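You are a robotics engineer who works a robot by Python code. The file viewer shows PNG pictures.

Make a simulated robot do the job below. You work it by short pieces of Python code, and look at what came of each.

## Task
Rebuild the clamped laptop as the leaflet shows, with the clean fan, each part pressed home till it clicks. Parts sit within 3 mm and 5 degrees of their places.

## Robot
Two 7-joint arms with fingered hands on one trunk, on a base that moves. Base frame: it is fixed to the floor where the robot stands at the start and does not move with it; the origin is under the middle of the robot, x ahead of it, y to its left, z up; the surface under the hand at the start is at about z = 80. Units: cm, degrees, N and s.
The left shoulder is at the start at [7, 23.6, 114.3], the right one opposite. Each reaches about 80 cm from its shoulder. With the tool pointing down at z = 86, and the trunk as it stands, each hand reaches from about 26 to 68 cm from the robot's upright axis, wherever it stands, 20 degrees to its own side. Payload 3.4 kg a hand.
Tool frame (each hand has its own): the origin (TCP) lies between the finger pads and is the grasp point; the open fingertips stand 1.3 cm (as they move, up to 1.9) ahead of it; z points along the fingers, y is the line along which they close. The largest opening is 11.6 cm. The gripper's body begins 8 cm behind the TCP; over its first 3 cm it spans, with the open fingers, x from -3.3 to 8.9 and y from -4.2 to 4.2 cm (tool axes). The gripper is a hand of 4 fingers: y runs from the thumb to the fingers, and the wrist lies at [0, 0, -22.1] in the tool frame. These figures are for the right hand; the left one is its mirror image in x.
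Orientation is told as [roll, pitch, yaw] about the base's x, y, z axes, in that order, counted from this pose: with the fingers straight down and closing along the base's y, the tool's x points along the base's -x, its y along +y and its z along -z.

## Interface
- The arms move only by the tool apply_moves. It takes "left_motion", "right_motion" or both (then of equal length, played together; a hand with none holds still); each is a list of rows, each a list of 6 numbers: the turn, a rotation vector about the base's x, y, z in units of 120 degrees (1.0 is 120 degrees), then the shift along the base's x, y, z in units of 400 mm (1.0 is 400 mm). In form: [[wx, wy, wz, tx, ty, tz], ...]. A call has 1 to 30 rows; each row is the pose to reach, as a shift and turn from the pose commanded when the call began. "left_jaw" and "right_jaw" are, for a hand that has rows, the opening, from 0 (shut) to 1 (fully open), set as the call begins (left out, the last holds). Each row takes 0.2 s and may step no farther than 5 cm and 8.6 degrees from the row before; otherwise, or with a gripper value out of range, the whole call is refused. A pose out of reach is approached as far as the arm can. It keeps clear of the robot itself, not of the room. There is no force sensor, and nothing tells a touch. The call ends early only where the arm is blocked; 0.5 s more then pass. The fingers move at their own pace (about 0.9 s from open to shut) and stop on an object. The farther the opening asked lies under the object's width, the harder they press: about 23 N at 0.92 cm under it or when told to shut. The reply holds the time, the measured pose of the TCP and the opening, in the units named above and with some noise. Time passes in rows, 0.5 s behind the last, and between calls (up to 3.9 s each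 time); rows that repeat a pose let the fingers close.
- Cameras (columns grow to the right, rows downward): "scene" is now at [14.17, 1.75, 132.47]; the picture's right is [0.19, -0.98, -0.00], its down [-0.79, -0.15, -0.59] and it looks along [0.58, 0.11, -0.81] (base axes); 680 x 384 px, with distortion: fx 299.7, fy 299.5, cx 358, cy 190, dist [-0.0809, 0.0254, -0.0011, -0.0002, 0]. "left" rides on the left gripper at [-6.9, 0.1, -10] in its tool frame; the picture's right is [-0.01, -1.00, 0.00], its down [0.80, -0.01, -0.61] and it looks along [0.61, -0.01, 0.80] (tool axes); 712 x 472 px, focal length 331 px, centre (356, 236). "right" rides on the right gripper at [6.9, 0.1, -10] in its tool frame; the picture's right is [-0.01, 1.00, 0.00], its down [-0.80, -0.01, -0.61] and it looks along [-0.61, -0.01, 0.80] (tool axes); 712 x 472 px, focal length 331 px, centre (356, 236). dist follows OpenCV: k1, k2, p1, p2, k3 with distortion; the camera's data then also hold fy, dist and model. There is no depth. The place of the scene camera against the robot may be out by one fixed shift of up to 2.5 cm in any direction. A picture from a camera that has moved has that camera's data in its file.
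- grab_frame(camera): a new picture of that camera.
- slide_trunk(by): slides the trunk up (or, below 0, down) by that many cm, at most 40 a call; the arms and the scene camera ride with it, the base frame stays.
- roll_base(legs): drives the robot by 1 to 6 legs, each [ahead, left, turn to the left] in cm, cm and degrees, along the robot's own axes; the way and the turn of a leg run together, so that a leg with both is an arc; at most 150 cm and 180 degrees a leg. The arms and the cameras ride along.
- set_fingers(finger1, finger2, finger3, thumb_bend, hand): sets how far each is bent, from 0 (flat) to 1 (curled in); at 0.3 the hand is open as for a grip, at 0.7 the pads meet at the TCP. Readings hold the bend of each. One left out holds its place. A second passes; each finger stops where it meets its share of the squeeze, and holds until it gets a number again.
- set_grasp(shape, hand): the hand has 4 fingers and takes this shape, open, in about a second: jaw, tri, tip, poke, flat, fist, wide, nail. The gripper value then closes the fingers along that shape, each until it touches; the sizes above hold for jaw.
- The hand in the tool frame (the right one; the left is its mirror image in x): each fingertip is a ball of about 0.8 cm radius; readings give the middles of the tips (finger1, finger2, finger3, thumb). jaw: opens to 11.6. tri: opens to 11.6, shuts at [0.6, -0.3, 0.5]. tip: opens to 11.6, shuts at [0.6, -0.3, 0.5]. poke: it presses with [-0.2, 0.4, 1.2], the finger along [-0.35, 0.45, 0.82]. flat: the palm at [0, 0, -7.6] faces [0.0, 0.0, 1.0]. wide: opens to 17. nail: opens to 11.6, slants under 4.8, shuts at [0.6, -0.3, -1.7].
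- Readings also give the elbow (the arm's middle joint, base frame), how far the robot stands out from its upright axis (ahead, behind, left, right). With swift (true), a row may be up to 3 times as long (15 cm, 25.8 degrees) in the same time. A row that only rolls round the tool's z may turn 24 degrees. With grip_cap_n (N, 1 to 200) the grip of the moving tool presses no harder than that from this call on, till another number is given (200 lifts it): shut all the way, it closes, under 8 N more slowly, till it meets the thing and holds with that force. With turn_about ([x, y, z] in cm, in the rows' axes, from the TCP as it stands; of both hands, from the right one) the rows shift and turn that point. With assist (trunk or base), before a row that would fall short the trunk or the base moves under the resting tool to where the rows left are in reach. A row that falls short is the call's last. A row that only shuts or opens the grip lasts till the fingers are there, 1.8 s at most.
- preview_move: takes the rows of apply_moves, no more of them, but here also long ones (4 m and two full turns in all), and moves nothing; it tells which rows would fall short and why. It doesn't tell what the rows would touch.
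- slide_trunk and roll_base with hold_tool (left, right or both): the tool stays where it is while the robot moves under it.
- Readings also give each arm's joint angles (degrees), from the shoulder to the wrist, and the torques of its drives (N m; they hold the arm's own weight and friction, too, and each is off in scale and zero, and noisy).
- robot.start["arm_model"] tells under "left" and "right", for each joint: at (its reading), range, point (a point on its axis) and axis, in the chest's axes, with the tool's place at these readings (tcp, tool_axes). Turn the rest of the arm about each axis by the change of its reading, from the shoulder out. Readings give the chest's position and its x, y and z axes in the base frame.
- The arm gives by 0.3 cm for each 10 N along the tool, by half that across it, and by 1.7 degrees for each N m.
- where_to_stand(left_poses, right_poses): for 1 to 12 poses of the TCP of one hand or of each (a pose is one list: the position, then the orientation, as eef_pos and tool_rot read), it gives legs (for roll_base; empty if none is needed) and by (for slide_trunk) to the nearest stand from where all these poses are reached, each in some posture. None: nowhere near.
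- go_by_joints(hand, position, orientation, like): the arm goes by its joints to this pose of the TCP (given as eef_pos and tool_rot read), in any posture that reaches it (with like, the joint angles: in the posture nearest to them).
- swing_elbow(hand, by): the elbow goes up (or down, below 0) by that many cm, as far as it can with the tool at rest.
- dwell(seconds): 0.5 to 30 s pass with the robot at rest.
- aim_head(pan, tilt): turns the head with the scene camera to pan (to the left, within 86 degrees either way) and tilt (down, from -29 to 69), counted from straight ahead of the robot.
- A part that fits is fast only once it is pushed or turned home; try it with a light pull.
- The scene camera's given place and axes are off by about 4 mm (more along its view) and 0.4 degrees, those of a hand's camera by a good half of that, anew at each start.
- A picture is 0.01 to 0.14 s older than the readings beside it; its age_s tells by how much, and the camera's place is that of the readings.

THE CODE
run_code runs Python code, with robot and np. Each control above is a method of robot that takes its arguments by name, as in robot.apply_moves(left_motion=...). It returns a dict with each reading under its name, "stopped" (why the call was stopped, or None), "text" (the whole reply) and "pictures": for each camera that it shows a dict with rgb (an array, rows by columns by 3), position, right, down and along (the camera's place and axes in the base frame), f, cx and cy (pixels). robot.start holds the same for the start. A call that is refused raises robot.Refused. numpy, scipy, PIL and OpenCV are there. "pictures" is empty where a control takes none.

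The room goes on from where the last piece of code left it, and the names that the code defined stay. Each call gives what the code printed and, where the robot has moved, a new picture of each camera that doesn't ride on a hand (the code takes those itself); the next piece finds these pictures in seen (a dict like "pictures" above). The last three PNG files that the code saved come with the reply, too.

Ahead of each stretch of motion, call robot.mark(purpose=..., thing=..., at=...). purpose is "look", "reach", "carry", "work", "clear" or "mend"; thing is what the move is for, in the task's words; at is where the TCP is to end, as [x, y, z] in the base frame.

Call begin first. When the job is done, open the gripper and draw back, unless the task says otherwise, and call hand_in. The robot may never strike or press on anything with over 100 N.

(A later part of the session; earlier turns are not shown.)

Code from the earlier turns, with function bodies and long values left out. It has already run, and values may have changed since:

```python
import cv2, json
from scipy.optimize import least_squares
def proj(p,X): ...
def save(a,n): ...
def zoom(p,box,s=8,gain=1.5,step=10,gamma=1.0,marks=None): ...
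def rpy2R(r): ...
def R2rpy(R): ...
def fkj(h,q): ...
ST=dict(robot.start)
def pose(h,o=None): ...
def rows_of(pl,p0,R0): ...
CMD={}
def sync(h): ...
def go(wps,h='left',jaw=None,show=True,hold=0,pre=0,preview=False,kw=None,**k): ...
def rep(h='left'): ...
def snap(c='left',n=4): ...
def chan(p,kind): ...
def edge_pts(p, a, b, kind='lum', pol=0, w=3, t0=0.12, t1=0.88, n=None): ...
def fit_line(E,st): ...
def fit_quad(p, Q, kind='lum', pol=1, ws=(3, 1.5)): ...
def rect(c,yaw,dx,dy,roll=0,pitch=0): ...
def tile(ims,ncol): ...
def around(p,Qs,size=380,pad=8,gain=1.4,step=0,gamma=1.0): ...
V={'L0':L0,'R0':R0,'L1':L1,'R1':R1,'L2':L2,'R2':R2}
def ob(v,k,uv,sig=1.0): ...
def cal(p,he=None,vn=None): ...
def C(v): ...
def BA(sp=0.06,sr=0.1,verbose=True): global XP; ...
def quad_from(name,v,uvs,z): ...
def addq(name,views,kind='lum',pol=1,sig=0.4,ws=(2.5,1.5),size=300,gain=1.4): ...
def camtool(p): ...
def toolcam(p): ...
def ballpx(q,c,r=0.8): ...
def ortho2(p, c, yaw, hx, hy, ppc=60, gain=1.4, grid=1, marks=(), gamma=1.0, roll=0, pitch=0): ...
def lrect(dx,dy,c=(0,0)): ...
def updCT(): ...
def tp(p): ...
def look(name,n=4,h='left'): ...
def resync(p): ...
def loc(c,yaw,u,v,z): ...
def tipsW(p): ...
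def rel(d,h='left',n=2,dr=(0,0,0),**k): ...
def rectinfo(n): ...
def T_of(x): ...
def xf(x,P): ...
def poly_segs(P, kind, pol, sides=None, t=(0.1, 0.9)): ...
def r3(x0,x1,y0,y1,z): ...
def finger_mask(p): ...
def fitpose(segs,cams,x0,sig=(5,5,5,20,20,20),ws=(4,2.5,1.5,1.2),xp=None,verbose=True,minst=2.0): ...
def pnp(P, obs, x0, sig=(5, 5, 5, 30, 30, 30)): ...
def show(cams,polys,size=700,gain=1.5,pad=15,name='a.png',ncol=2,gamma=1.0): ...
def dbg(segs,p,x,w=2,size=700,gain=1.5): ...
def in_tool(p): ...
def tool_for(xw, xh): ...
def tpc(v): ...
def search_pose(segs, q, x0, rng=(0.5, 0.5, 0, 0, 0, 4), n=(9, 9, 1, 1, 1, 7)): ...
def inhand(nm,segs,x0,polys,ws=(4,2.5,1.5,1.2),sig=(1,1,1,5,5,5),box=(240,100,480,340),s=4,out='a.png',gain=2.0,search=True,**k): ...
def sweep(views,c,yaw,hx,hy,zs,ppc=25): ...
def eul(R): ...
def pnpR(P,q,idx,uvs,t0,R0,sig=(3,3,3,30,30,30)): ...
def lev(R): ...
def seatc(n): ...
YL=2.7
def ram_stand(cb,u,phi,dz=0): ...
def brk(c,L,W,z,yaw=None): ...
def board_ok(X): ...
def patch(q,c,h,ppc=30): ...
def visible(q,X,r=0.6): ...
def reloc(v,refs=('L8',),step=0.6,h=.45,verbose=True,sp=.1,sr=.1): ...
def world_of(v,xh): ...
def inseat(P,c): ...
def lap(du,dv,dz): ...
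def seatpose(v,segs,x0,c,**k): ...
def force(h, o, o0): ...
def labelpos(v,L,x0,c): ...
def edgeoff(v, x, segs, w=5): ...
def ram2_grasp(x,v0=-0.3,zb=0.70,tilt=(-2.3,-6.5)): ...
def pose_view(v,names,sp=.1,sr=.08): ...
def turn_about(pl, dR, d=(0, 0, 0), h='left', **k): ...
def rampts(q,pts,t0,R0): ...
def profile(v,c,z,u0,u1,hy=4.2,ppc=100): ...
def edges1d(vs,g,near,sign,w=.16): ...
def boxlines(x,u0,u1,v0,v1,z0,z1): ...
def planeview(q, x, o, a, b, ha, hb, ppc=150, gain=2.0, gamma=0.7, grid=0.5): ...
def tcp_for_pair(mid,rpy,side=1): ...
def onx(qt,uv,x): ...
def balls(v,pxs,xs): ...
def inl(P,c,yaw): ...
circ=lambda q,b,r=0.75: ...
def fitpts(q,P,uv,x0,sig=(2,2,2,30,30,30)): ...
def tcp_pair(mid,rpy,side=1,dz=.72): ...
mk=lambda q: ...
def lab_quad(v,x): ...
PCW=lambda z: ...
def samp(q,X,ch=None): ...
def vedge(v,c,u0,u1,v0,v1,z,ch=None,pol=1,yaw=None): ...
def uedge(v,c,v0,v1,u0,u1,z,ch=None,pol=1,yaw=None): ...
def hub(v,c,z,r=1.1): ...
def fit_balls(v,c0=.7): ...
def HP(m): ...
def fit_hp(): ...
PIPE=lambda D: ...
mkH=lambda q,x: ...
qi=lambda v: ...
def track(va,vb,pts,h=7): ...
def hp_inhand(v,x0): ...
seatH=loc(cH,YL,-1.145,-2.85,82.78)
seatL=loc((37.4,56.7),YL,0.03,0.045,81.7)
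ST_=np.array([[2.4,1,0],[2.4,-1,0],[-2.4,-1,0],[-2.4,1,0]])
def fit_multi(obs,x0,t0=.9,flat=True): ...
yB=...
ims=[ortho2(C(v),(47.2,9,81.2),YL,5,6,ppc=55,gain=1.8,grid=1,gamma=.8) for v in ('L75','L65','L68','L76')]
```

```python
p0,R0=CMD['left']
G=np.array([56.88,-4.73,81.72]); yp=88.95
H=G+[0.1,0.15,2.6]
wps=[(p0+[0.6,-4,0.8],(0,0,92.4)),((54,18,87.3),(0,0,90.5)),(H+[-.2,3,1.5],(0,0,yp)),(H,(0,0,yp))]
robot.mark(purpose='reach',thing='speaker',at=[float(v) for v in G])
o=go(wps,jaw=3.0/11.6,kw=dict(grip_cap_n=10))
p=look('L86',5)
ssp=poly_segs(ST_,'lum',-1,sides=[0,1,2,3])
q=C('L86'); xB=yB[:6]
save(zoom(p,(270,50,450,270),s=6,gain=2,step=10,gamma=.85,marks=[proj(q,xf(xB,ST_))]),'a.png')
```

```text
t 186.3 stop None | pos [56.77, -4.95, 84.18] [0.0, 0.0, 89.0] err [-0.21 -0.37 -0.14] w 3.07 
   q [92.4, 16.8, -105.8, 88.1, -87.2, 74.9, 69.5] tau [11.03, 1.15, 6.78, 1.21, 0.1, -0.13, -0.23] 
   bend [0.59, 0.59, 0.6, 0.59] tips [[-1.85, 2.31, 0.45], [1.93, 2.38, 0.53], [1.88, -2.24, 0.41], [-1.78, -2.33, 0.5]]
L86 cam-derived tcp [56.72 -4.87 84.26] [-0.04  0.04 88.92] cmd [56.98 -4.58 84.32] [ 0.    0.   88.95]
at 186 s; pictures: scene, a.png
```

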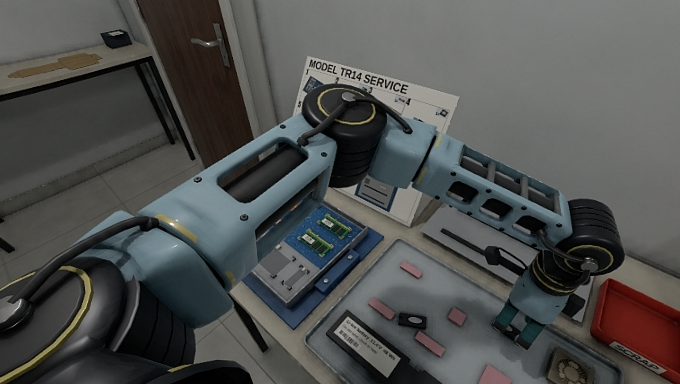

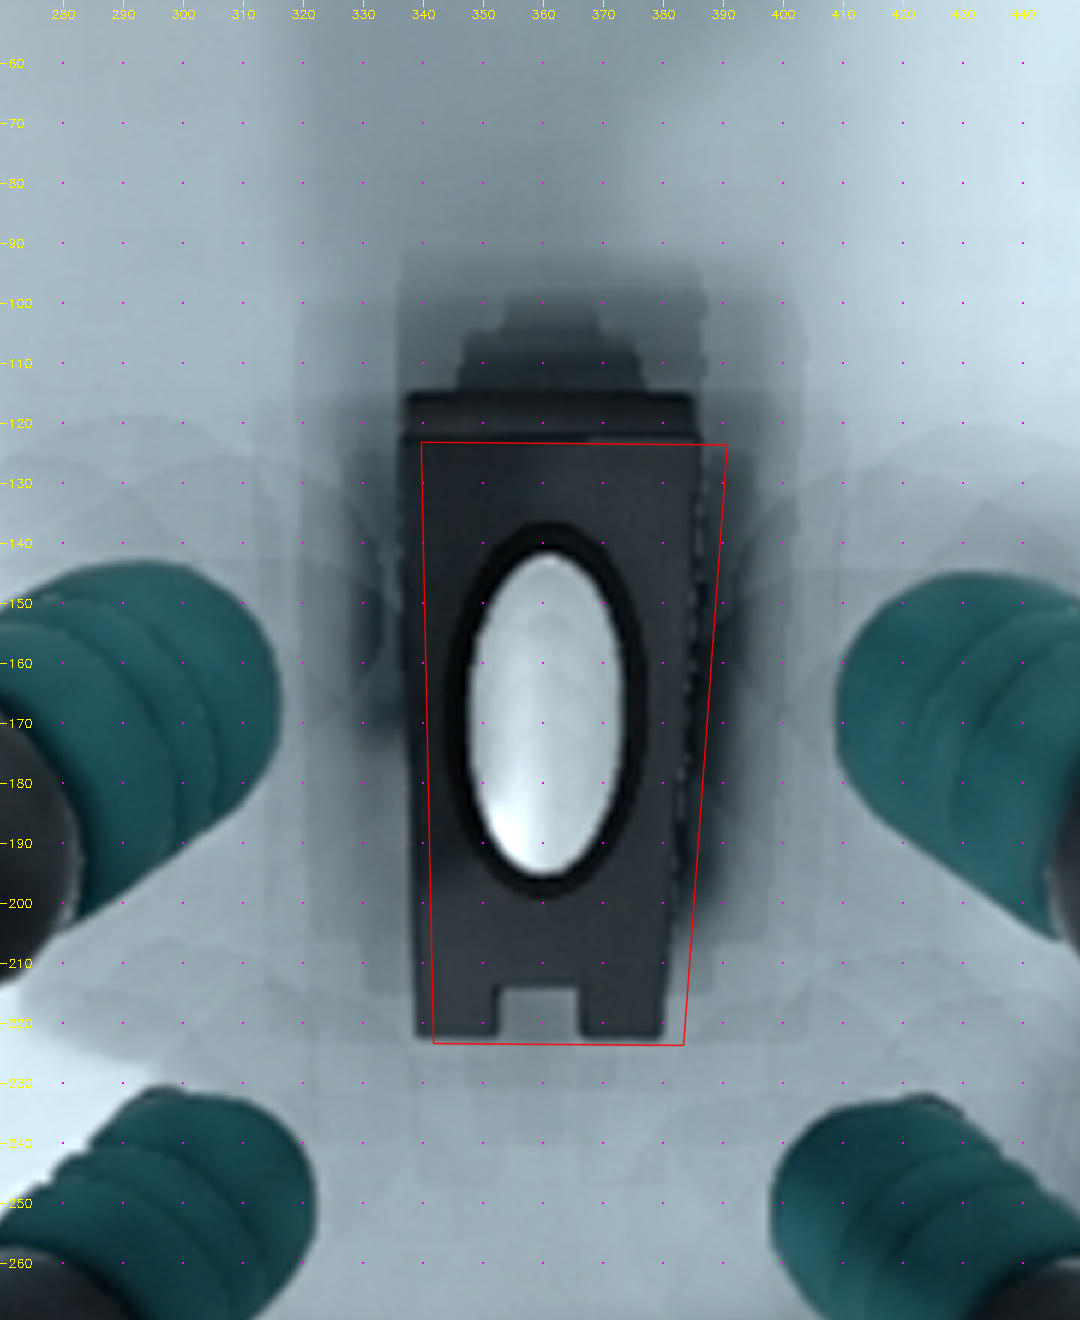

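```python
ST_=np.array([[2.4,.985,0],[2.4,-.985,0],[-2.4,-.985,0],[-2.4,.985,0]])
xh=fitpts(in_tool(V['L86']),[ST_[2],ST_[3],ST_[0],ST_[1],ST_[2]-[0,0,.9],ST_[3]-[0,0,.9]],[(336,122),(386.3,122.5),(379.8,222.7),(338.7,222.3),(337,114.8),(385,115.2)],[0,0,-3.1,0,0,180],sig=(1,1,1,.3,.3,5))
p0,R0=CMD['left']; r=R2rpy(R0)+[0,0,xh[5]-180]
d=lev(R0)@np.r_[xh[:2],xh[2]+0.58]; print(d)
o0=dict(ST)
o=go([(p0+[d[0],d[1],-1.2],r),(p0+d,r)],n=4)
print(force('left',ST,o0))
p=look('L87',4)
save(zoom(p,(270,100,450,300),s=6,gain=2,step=10,gamma=.85),'a.png')
```

```text
[  0.18   0.    -3.19   0.01   0.03 179.96] rms 0.15
[ 0.00329699  0.18064792 -2.60565528]
t 187.5 stop None | pos [56.76, -4.54, 81.67] [0.1, 0.0, 89.0] err [-0.22 -0.14 -0.04] w 3.07 
   q [90.0, 16.4, -107.3, 86.8, -89.1, 72.6, 69.1] tau [10.78, 1.23, 6.24, 1.53, 0.05, -0.14, -0.2] 
   bend [0.59, 0.59, 0.6, 0.59] tips [[-1.85, 2.31, 0.45], [1.93, 2.38, 0.53], [1.88, -2.24, 0.41], [-1.78, -2.33, 0.5]]
[ 0.2 -0.   1.2]
L87 cam-derived tcp [56.92 -4.63 81.88] [ 0.05 -0.01 88.93] cmd [56.98 -4.4  81.71] [ 0.    0.   88.91]
at 187 s; pictures: scene, a.png
```

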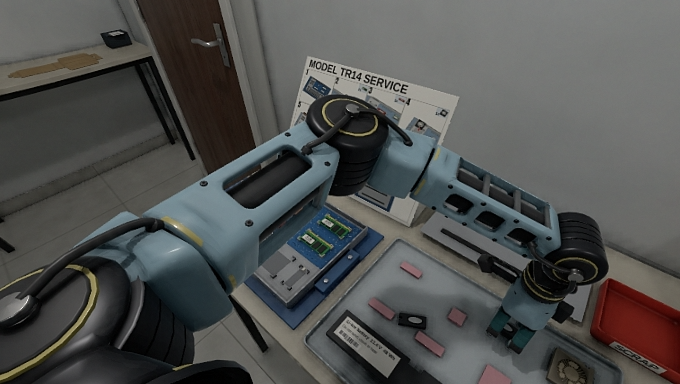

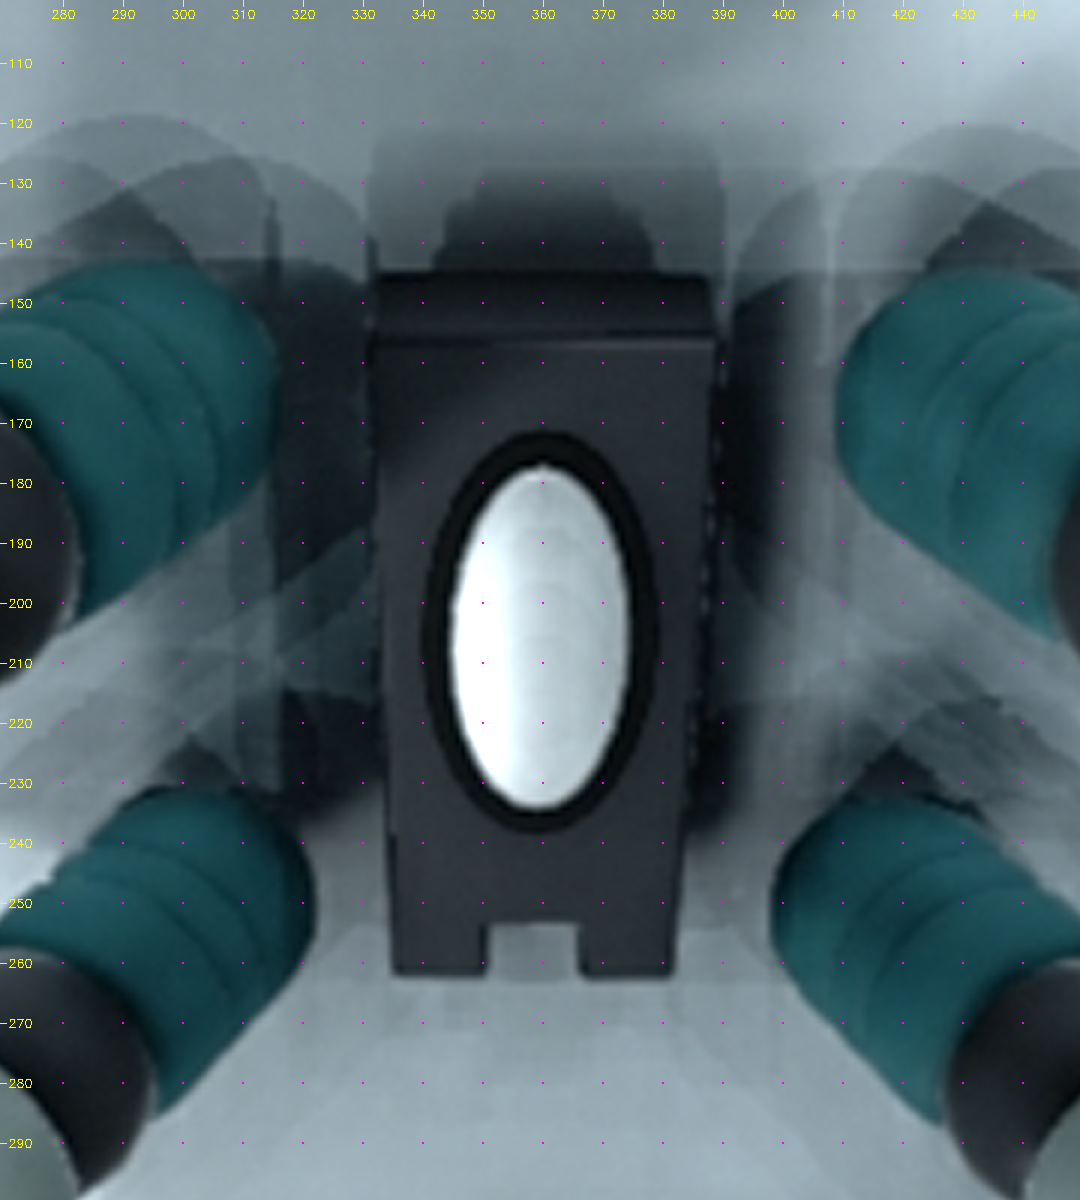

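```python
xh=fitpts(in_tool(V['L87']),[ST_[2],ST_[3],ST_[0],ST_[1],ST_[2]-[0,0,.9],ST_[3]-[0,0,.9]],[(330.5,155.5),(389.2,155.8),(381.7,262.7),(334.7,262.3),(332.3,144.7),(387.5,145)],[0,0,-.6,0,0,180],sig=(1,1,1,.3,.3,5))
p0,R0=CMD['left']; r=R2rpy(R0)
d=lev(R0)@np.r_[xh[:2],min(0,max(-.2,xh[2]+0.55))]; print(d)
o=go([(p0+d,r)],n=1,hold=2,jaw=0,kw=dict(grip_cap_n=10))
print(force('left',ST,o0))
look('L88',3)
robot.mark(purpose='carry',thing='speaker',at=[float(seatL[0]),float(seatL[1]),83.3])
o=go([(p0+d+[0,0,.6],r),(p0+d+[-.2,.4,2.5],r)],n=4)
look('L89',4)
save(tile([zoom(V[v],(290,120,430,290),s=5,gain=2,step=10,gamma=.85) for v in ('L88','L89')],2),'a.png')
```

```text
[ -0.08   0.06  -0.6    0.02   0.04 180.07] rms 0.25
[-0.06506157 -0.07479274 -0.05031865]
t 188.6 stop None | pos [56.72, -4.62, 81.65] [0.0, 0.0, 89.0] err [-0.2  -0.15 -0.01] w 1.62 
   q [89.9, 16.3, -107.3, 86.7, -89.2, 72.6, 69.2] tau [9.84, 0.88, 5.01, 1.44, 0.1, -0.19, -0.22] 
   bend [0.64, 0.65, 0.65, 0.65] tips [[-1.99, 1.65, 0.37], [1.85, 1.63, 0.41], [1.86, -1.58, 0.37], [-1.87, -1.55, 0.45]]
[0.1 0.3 4.4]
L88 cam-derived tcp [56.83 -4.67 81.69] [-0.06 -0.   88.94] cmd [56.92 -4.47 81.66] [ 0.    0.   88.91]
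t 190.0 stop None | pos [56.57, -4.24, 84.16] [0.0, 0.0, 89.0] err [-0.15 -0.17 -0.  ] w 1.71 
   q [92.4, 18.2, -105.8, 89.5, -87.6, 74.8, 69.5] tau [11.79, 1.28, 6.74, 1.6, 0.08, -0.05, -0.18] 
   bend [0.65, 0.65, 0.65, 0.64] tips [[-1.99, 1.65, 0.37], [1.93, 1.46, 0.36], [1.93, -1.49, 0.44], [-1.87, -1.55, 0.45]]
L89 cam-derived tcp [56.55 -4.29 84.17] [ 0.08 -0.05 88.98] cmd [56.72 -4.07 84.16] [ 0.    0.   88.91]
at 190 s; pictures: scene, a.png
```

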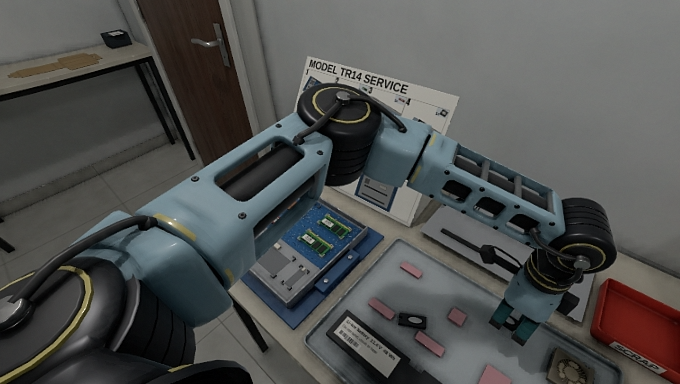

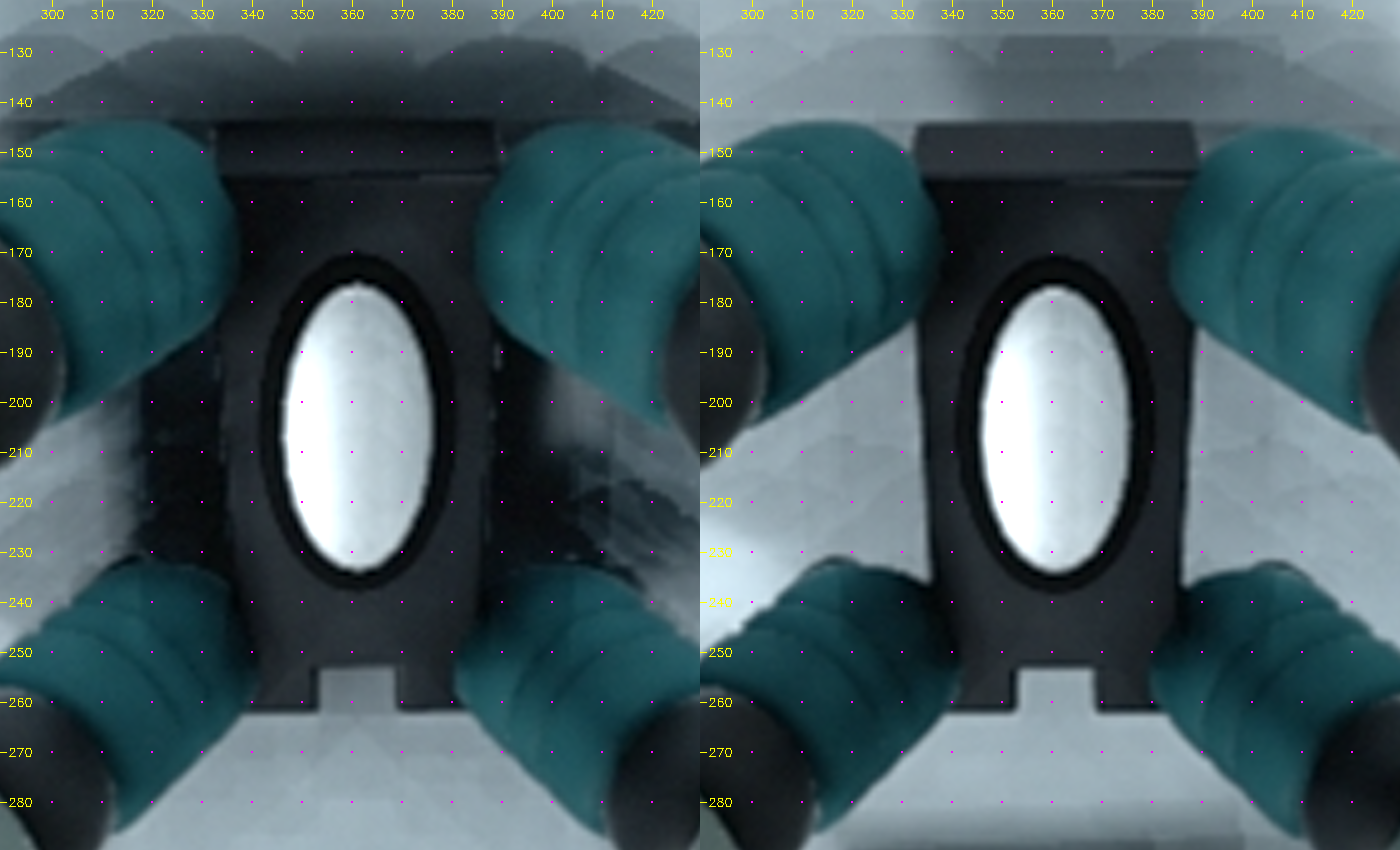

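```python
p0,R0=CMD['left']
H=np.r_[seatL[:2]+[0.6,-.15],85.4]
wps=[(p0+[-1.5,4,2.3],(0,0,94)),((46.5,27,87.5),(0,0,137)),(H+[1,-4,1.3],(0,0,176)),(H,(0,0,182.7))]
go(wps,preview=True)
robot.mark(purpose='carry',thing='speaker',at=[float(seatL[0]),float(seatL[1]),83.3])
o=go(wps)
p=look('L90',6)
save(zoom(p,(0,0,712,472),s=2,gain=1.4,step=0),'a.png')
```

```text
16 every row is in reach
left fingertips at the last pose, as now bent (base frame): [[36.0, 54.8, 85.1], [39.8, 55.1, 85.1], [39.7, 58.1, 85.1], [35.9, 57.9, 85.1]]
t 194.5 stop None | pos [37.86, 56.64, 85.35] [0.1, 0.1, -177.3] err [-0.17  0.04 -0.05] w 1.67 
   q [106.8, 110.5, -112.0, 88.5, -95.5, 83.4, 72.1] tau [-0.2, -2.72, 6.84, 2.36, 0.15, -0.11, -0.2] 
   bend [0.65, 0.65, 0.65, 0.64] tips [[-1.99, 1.65, 0.37], [1.93, 1.46, 0.36], [1.93, -1.49, 0.44], [-1.87, -1.55, 0.45]]
L90 cam-derived tcp [37.93 56.39 85.52] [   0.13    0.26 -177.29] cmd [38.03 56.6  85.4 ] [   0.     0.  -177.3]
at 195 s; pictures: scene, a.png
```

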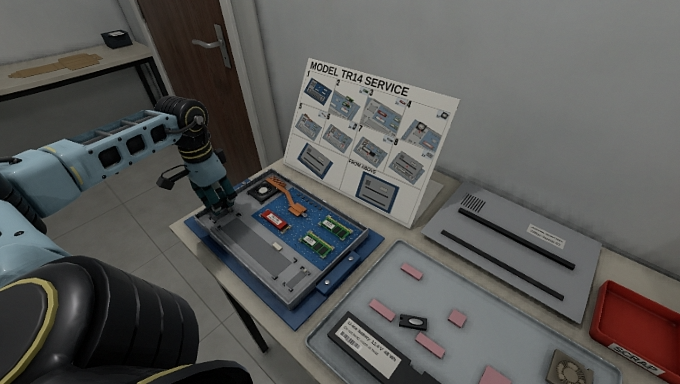

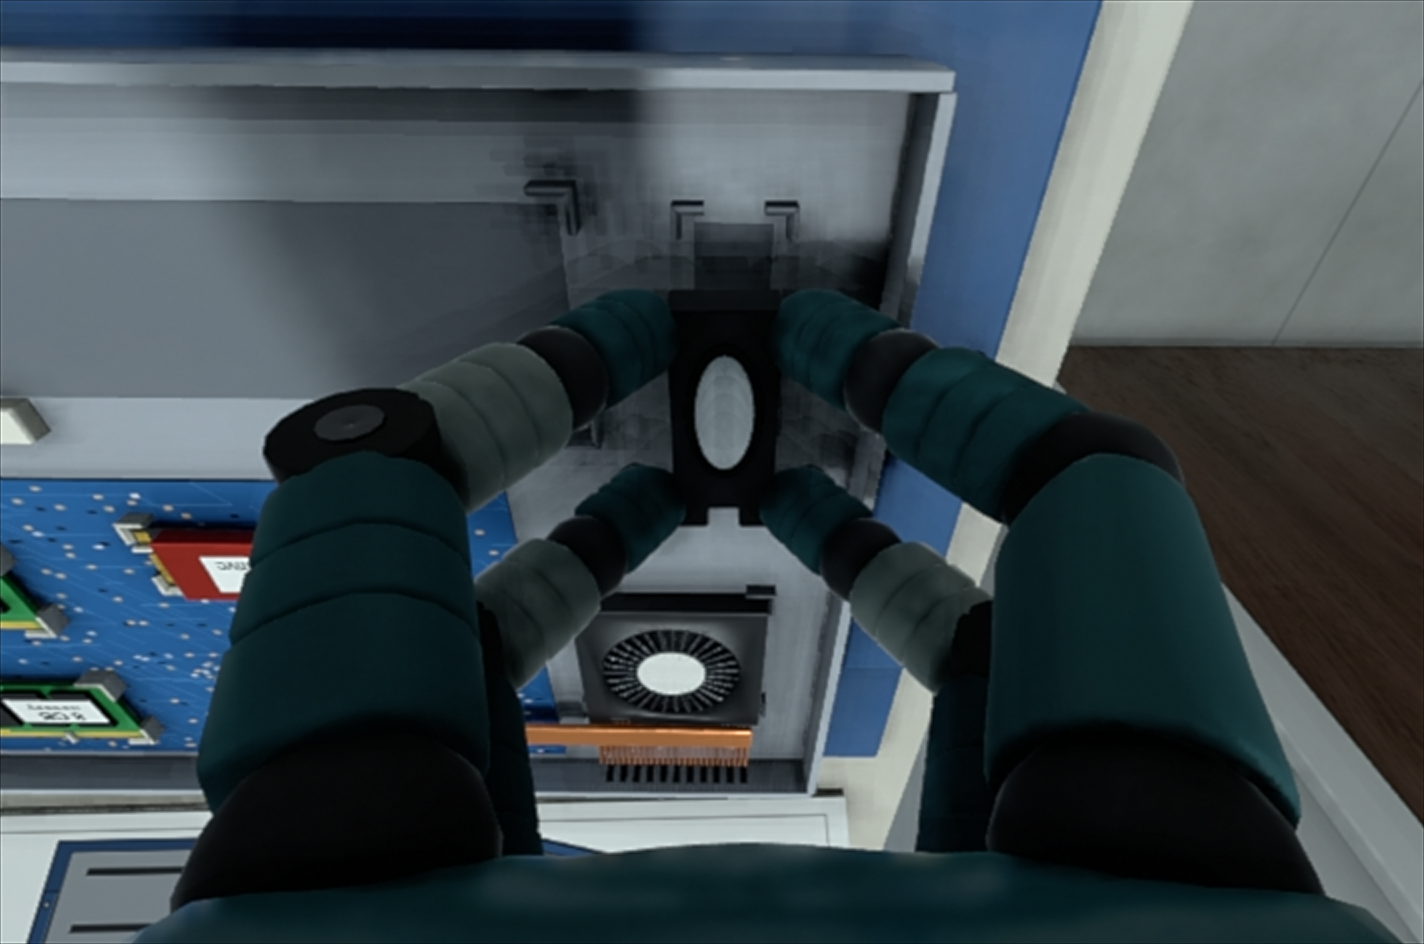

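```python
reloc('L90',refs=('L21','L64','L69','L74'))
t,R=tpc('L90'); print(t.round(2),R2rpy(R).round(2))
xh=np.array([0,0,-0.57,0,0,180.])
print(world_of('L90',xh).round(2))
q=C('L90')
seatpoly=np.array([loc(seatL,YL,u,v,82.13) for u,v in [(2.4,.985),(2.4,-.985),(-2.4,-.985),(-2.4,.985)]])
im=zoom(V['L90'],(0,0,712,472),2,1.5,step=50,gamma=.8,marks=[proj(q,seatpoly),proj(in_tool(V['L90']),xf(xh,ST_))])
save(im,'a.png') if True else None
```

```text
reloc L90 222 [ 0.145  0.165 -0.094  0.084 -0.034  0.125] sd [0.024 0.033 0.036 0.071 0.055 0.053] med px 0.12
[38.08 56.58 85.43] [   0.05    0.3  -177.17]
[38.08 56.58 84.86 -0.05 -0.3   2.83]
at 195 s; pictures: a.png
```

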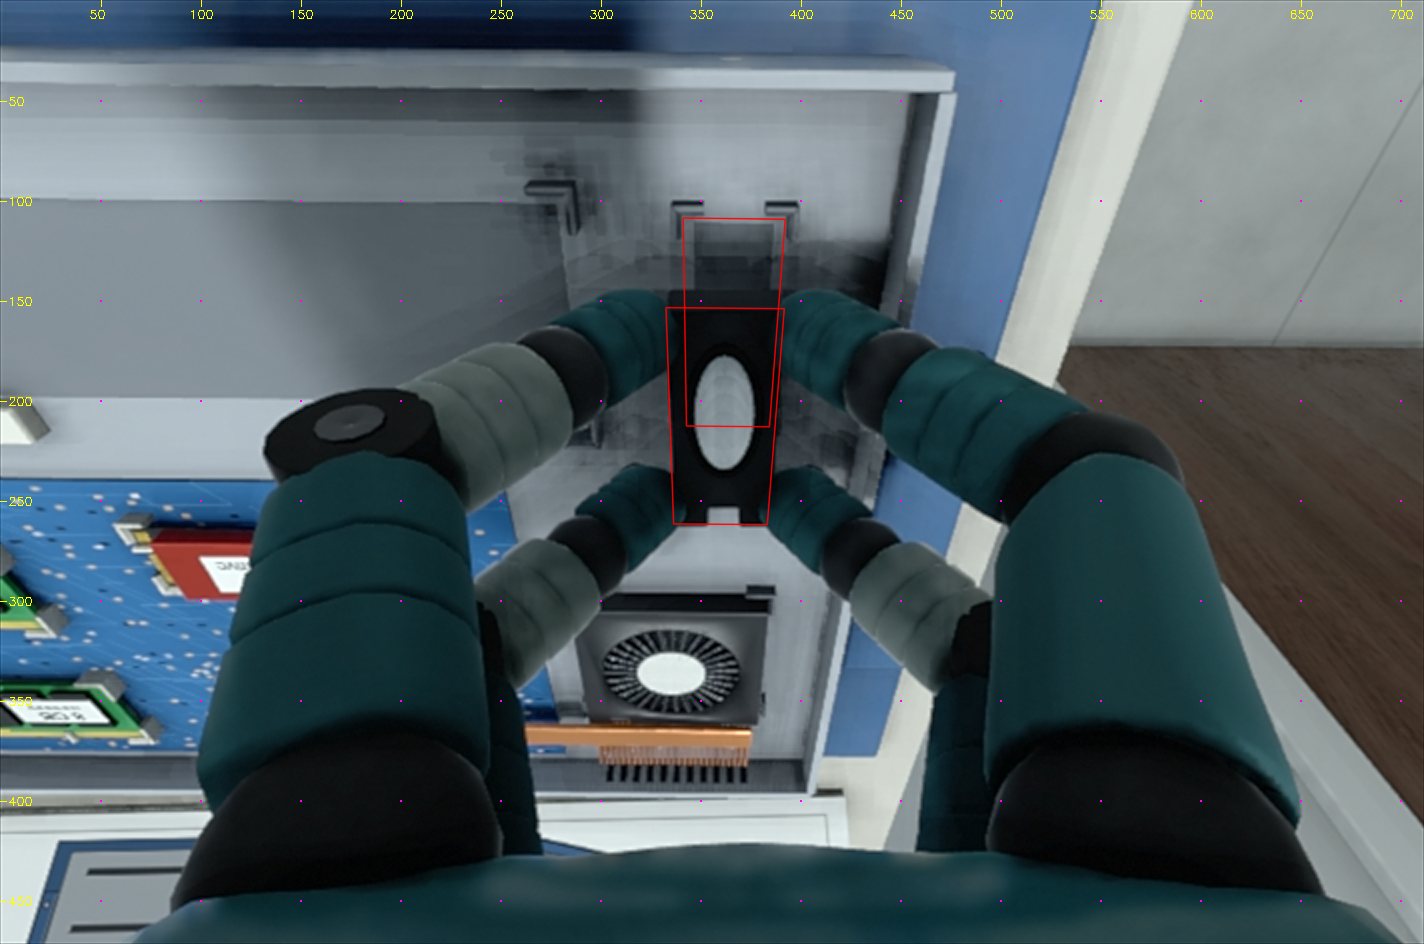

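```python
rect=lambda a,b:np.array([[a,b],[a,-b],[-a,-b],[-a,b]])
ims=[]
for v in ('L90','L72','L70','L69'):
    ims.append(ortho2(C(v),np.r_[seatL[:2],82.13],YL,3.6,2.2,90,1.4,1,[rect(2.4,.985),rect(2.645,1.23)],.8))
save(np.hstack(ims),'a.png')
save(zoom(V['L90'],(310,85,420,275),7,1.6,step=10,gamma=.6),'b.png')
```

```text
at 195 s; pictures: a.png, b.png
```

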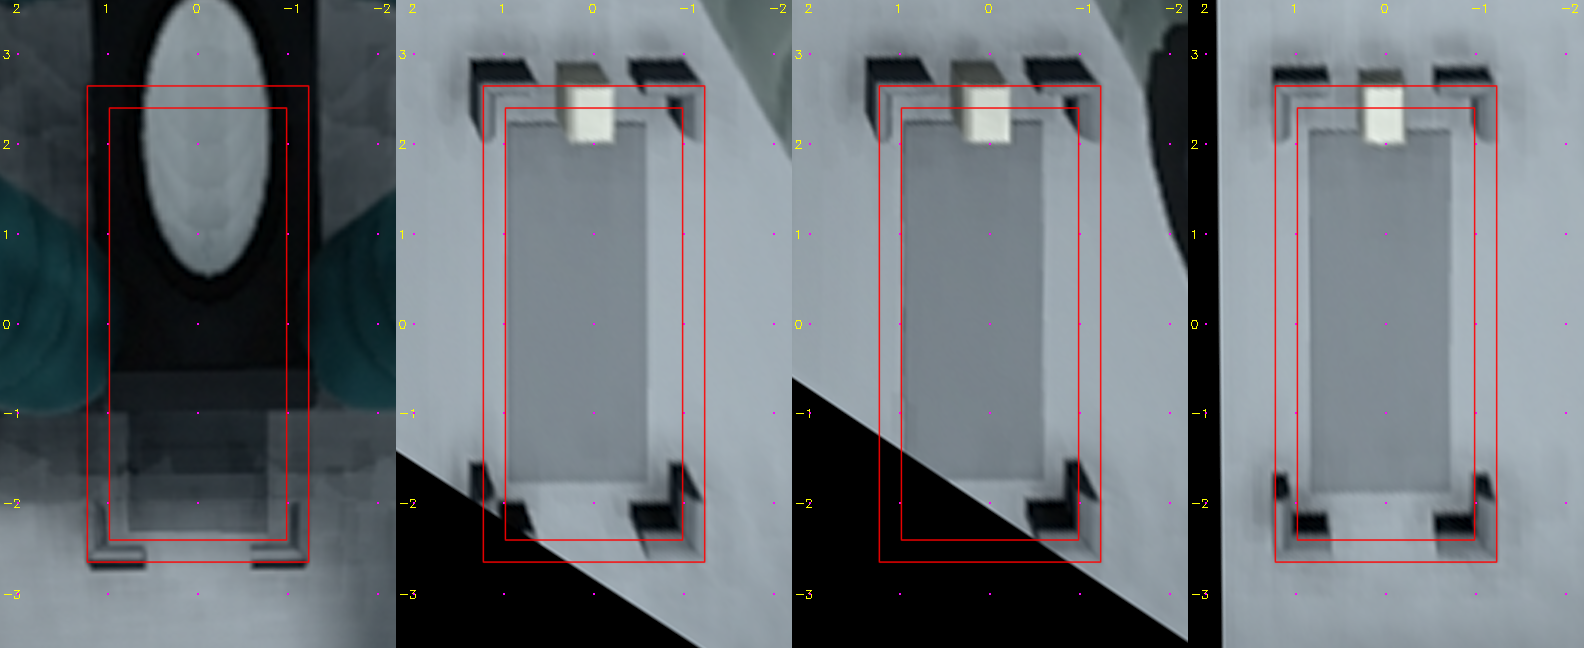

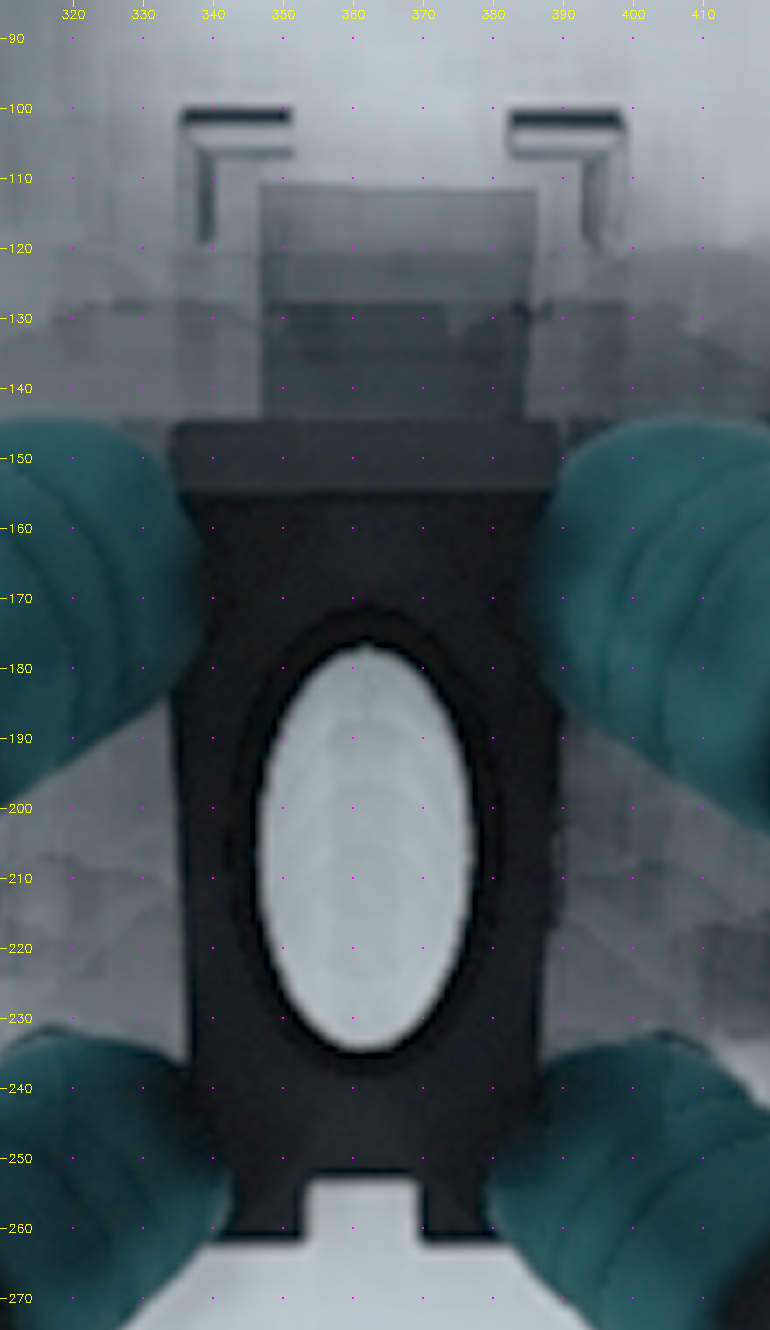

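```python
qt=in_tool(V['L90'])
print(proj(qt,xf(xh,np.r_[ST_,ST_-[0,0,.9]])).round(1))
def row_edge(p,r0,r1,c0,c1,pol=1):
    a=p['rgb'].astype(float).mean(2)[r0:r1+1,c0:c1+1].mean(1); g=np.diff(a)*pol; i=g.argmax(); k=slice(max(i-2,0),i+3); w=np.clip(g[k],0,None); return ((np.arange(len(g))[k]+.5+r0)*w).sum()/w.sum()
def col_edge(p,c0,c1,r0,r1,pol=1):
    a=p['rgb'].astype(float).mean(2)[r0:r1+1,c0:c1+1].mean(0); g=np.diff(a)*pol; i=g.argmax(); k=slice(max(i-2,0),i+3); w=np.clip(g[k],0,None); return ((np.arange(len(g))[k]+.5+c0)*w).sum()/w.sum()
p=V['L90']
print('rows',row_edge(p,140,149,340,350,-1),row_edge(p,140,149,370,380,-1),row_edge(p,150,160,342,352,-1),row_edge(p,150,160,370,380,-1),row_edge(p,257,267,343,350,1),row_edge(p,257,267,372,380,1),row_edge(p,247,258,356,366,1))
print('cols',[ (round(col_edge(p,328,342,r,r+6,-1),2),round(col_edge(p,382,395,r,r+6,1),2)) for r in (188,198,210,220,228)], col_edge(p,348,358,255,259,1),col_edge(p,365,375,255,259,-1))
print('oval',row_edge(p,170,182,360,363,1),row_edge(p,229,240,360,363,-1),col_edge(p,341,352,202,208,1),col_edge(p,372,383,202,208,-1))
```

```text
[[383.2 261.8]
 [336.3 261.5]
 [332.5 153.3]
 [391.7 153.8]
 [381.8 248.2]
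 [337.3 247.9]
 [333.9 143. ]
 [389.5 143.5]]
rows 144.27395324680802 144.7188005636224 154.87837838372675 154.54230488715922 262.6213938629233 262.6784245951504 253.50332010005093
cols [(np.float64(333.78), np.float64(389.95)), (np.float64(334.52), np.float64(390.12)), (np.float64(335.09), np.float64(389.93)), (np.float64(335.54), np.float64(387.41)), (np.float64(335.89), np.float64(387.18))] 353.65918655503384 368.86239184046576
oval 177.76666665231292 233.95964233591553 347.0387174159275 376.3925932953599
at 195 s; pictures: none, as the robot has not moved
```

```python
P=[[2.4,.985,0],[2.4,-.985,0],[-2.4,-.985,0],[-2.4,.985,0],[-2.4,-.985,-.9],[-2.4,.985,-.9]]
uv=[[384.7,262.7],[337.6,262.6],[332.5,154.8],[391.6,154.6],[333.9,144.3],[389.5,144.7]]
xhB=fitpts(qt,P,uv,xh,sig=(.3,.3,.1,2,2,3))
tt,rr=tool_for([seatL[0],seatL[1],82.75,0,0,YL],xhB); print(tt.round(2),rr.round(2))
off=tpc('L90')[0]-CMD['left'][0]; print('off',off.round(2))
tgt=np.r_[tt[:2]-off[:2],84.1]
robot.mark(purpose='carry',thing='speaker',at=[float(tgt[0]),float(tgt[1]),83.4])
cur=R2rpy(CMD['left'][1]); dyaw=((rr[2]-R2rpy(tpc('L90')[1])[2]+180)%360)-180; print(dyaw)
rel(tgt-CMD['left'][0],n=3,dr=(0,0,dyaw))
look('L91'); reloc('L91',refs=('L21','L64','L69','L74','L90'))
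print(world_of('L91',xhB).round(2), inl(world_of('L91',xhB)[:3],seatL,YL).round(2))
save(zoom(V['L91'],(290,85,440,285),6,1.6,step=10,gamma=.6),'b.png')
```

```text
[ -0.04  -0.03  -0.56   0.24  -0.2  180.7 ] rms 0.18
[37.39 56.72 83.31] [   0.24   -0.2  -178.  ]
off [ 0.05 -0.01  0.03]
-0.8265400213552425
t 195.6 stop None | pos [37.23, 56.6, 84.22] [0.2, 0.1, -178.2] err [-0.11 -0.13  0.12] w 1.74 
   q [105.8, 111.0, -113.5, 88.3, -95.2, 81.1, 70.5] tau [-0.24, -2.45, 6.76, 2.0, 0.09, -0.19, -0.17] 
   bend [0.65, 0.65, 0.65, 0.64] tips [[-1.81, 1.51, 0.44], [1.93, 1.46, 0.36], [1.93, -1.49, 0.44], [-1.89, -1.5, 0.38]]
L91 cam-derived tcp [37.21 56.63 84.22] [   0.14    0.01 -178.32] cmd [37.34 56.73 84.1 ] [   0.      0.   -178.13]
reloc L91 280 [ 0.196  0.049 -0.122  0.009 -0.129  0.137] sd [0.022 0.032 0.034 0.068 0.049 0.05 ] med px 0.13
[37.47 56.73 83.56  0.1  -0.34  2.52] [[ 0.04 -0.02 83.56]]
at 196 s; pictures: scene, b.png
```

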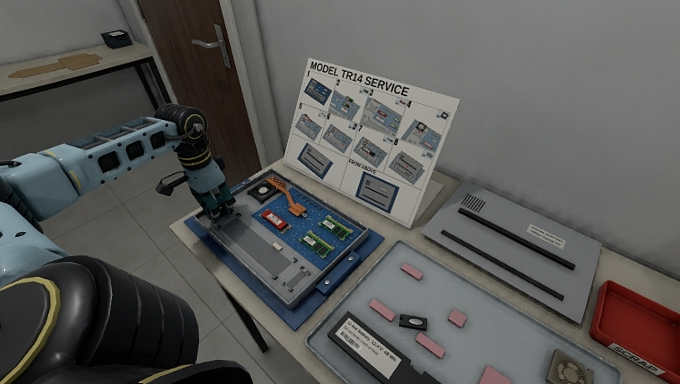

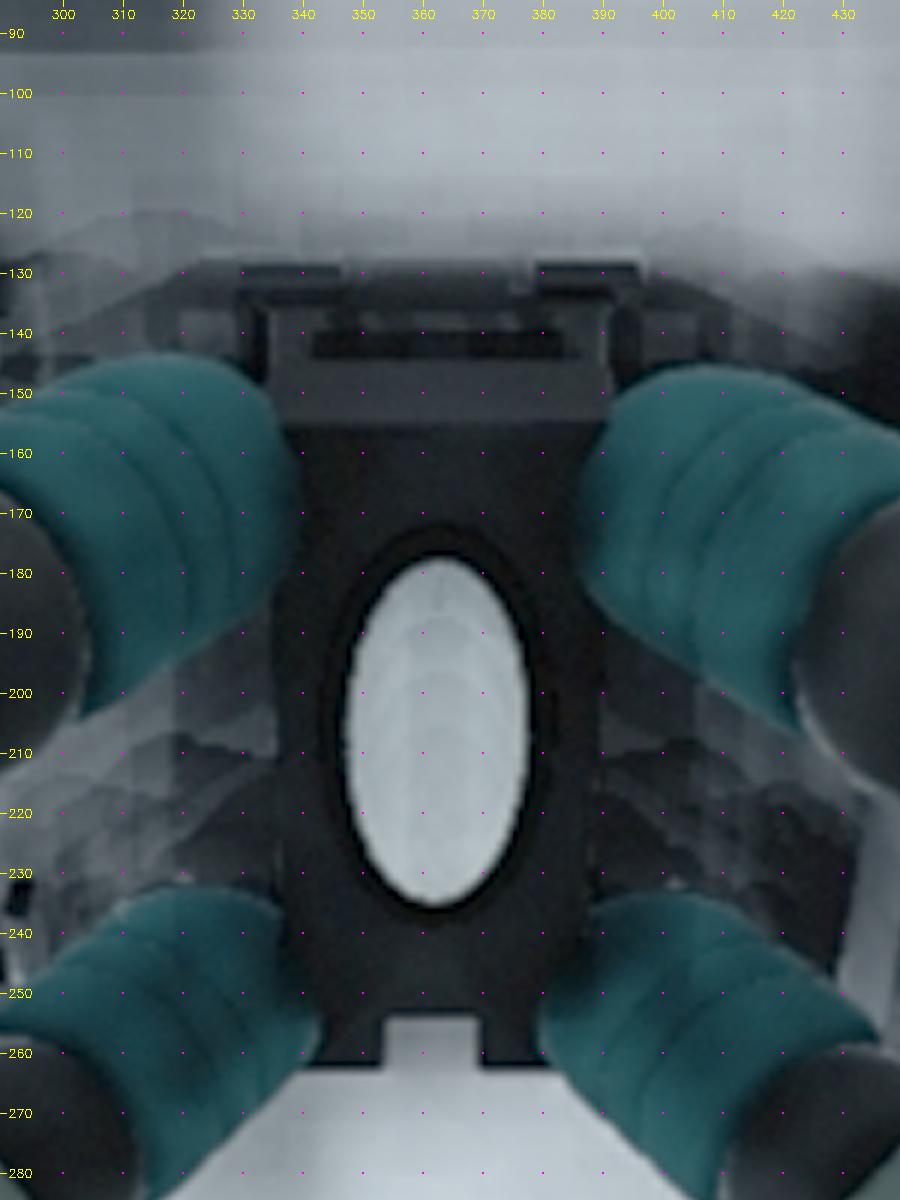

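```python
o0=dict(ST)
rel(lap(-0.03,0.01,-0.62),n=3)
look('L92'); reloc('L92',refs=('L21','L64','L69','L74','L90'))
print(world_of('L92',xhB).round(2), inl(world_of('L92',xhB)[:3],seatL,YL).round(2),force('left',ST,o0))
p=V['L92']; print('oval',row_edge(p,170,182,360,363,1),row_edge(p,229,240,360,363,-1),col_edge(p,341,352,202,208,1),col_edge(p,372,383,202,208,-1))
save(zoom(V['L92'],(290,105,440,285),6,1.6,step=10,gamma=.6),'b.png')
```

```text
t 196.7 stop None | pos [37.18, 56.71, 83.53] [0.2, 0.0, -178.2] err [-0.13 -0.03  0.05] w 1.74 
   q [105.5, 110.8, -114.4, 88.0, -95.0, 79.9, 70.4] tau [-0.05, -2.97, 6.46, 2.05, 0.16, -0.22, -0.24] 
   bend [0.65, 0.65, 0.65, 0.64] tips [[-1.81, 1.51, 0.44], [1.93, 1.46, 0.36], [1.93, -1.49, 0.44], [-1.89, -1.5, 0.38]]
L92 cam-derived tcp [37.29 56.56 83.55] [   0.23   -0.01 -178.3 ] cmd [37.31 56.74 83.48] [   0.      0.   -178.13]
reloc L92 277 [ 0.061  0.108 -0.048  0.04  -0.107  0.138] sd [0.021 0.033 0.033 0.068 0.047 0.05 ] med px 0.13
[37.4  56.72 82.96  0.04 -0.3   2.54] [[-0.02 -0.03 82.96]] [-0.6  0.2  0.7]
oval 178.38040096785343 234.64529914529913 347.8608668341709 377.01096296296294
at 197 s; pictures: scene, b.png
```

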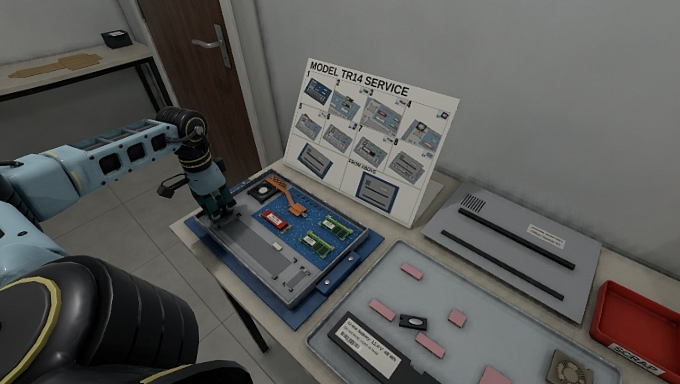

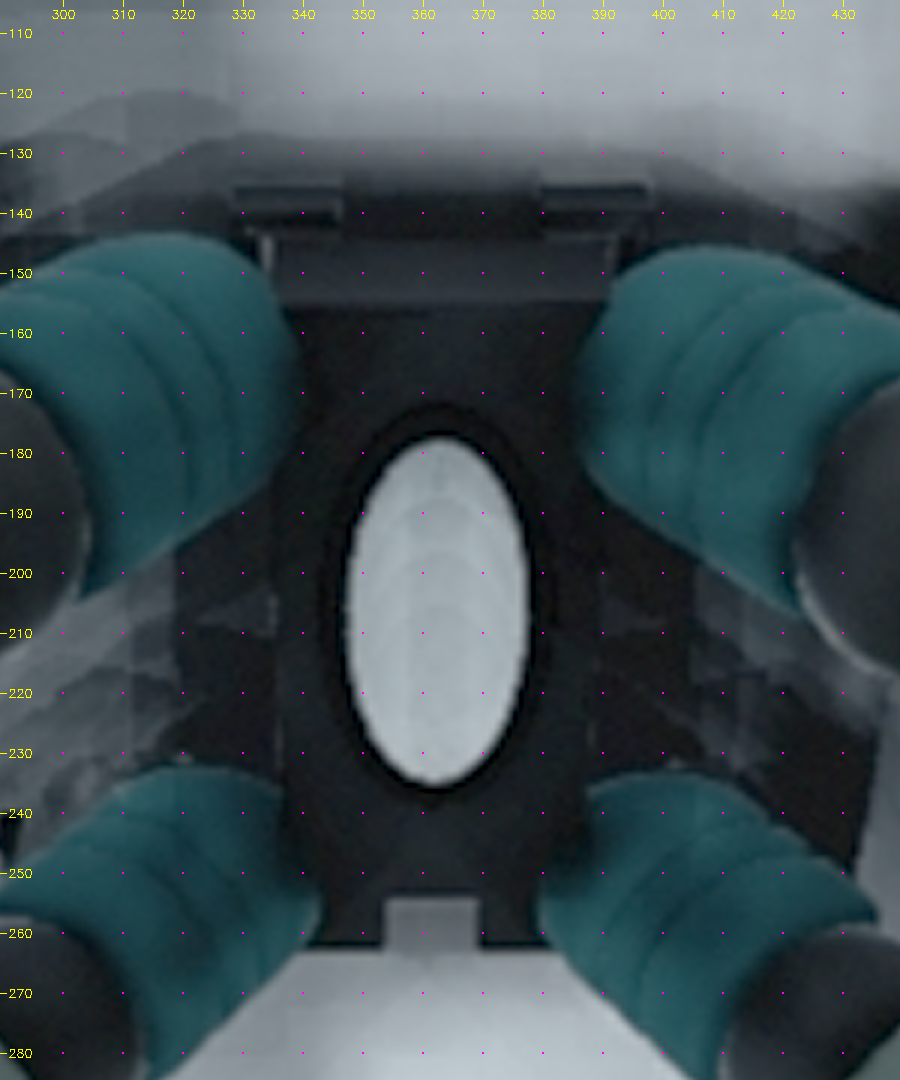

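```python
robot.mark(purpose='work',thing='speaker',at=[float(CMD['left'][0][0]),float(CMD['left'][0][1]),84.9])
p0,R0=CMD['left']
go([(p0+[0,0,1.4],R2rpy(R0))],jaw=0.205,n=3,pre=3,ease=False)
look('L93'); reloc('L93',refs=('L21','L64','L69','L74','L90'))
print(tpc('L93')[0].round(2))
save(np.hstack([zoom(V['L93'],(290,85,440,285),5,1.6,step=10,gamma=.6),cv2.resize(ortho2(C('L93'),np.r_[seatL[:2],82.75],YL,3.6,2.2,120,1.6,1,[rect(2.4,.985)],.6),(611,1000))]),'b.png')
```

```text
t 198.8 stop None | pos [37.06, 56.66, 84.95] [0.1, 0.1, -178.2] err [-0.25 -0.08  0.07] w 2.46 
   q [105.1, 111.6, -111.5, 89.1, -95.3, 82.4, 70.5] tau [-0.44, -3.42, 6.92, 1.42, 0.19, -0.15, -0.28] 
   bend [0.62, 0.62, 0.62, 0.62] tips [[-1.93, 2.04, 0.47], [1.85, 2.0, 0.42], [1.94, -2.0, 0.34], [-1.89, -1.91, 0.35]]
L93 cam-derived tcp [37.19 56.55 85.01] [   0.18    0.2  -178.29] cmd [37.31 56.74 84.88] [   0.      0.   -178.13]
reloc L93 247 [ 0.078  0.111 -0.077  0.042  0.034  0.076] sd [0.025 0.034 0.037 0.073 0.055 0.052] med px 0.11
[37.26 56.68 84.93]
at 199 s; pictures: scene, b.png
```

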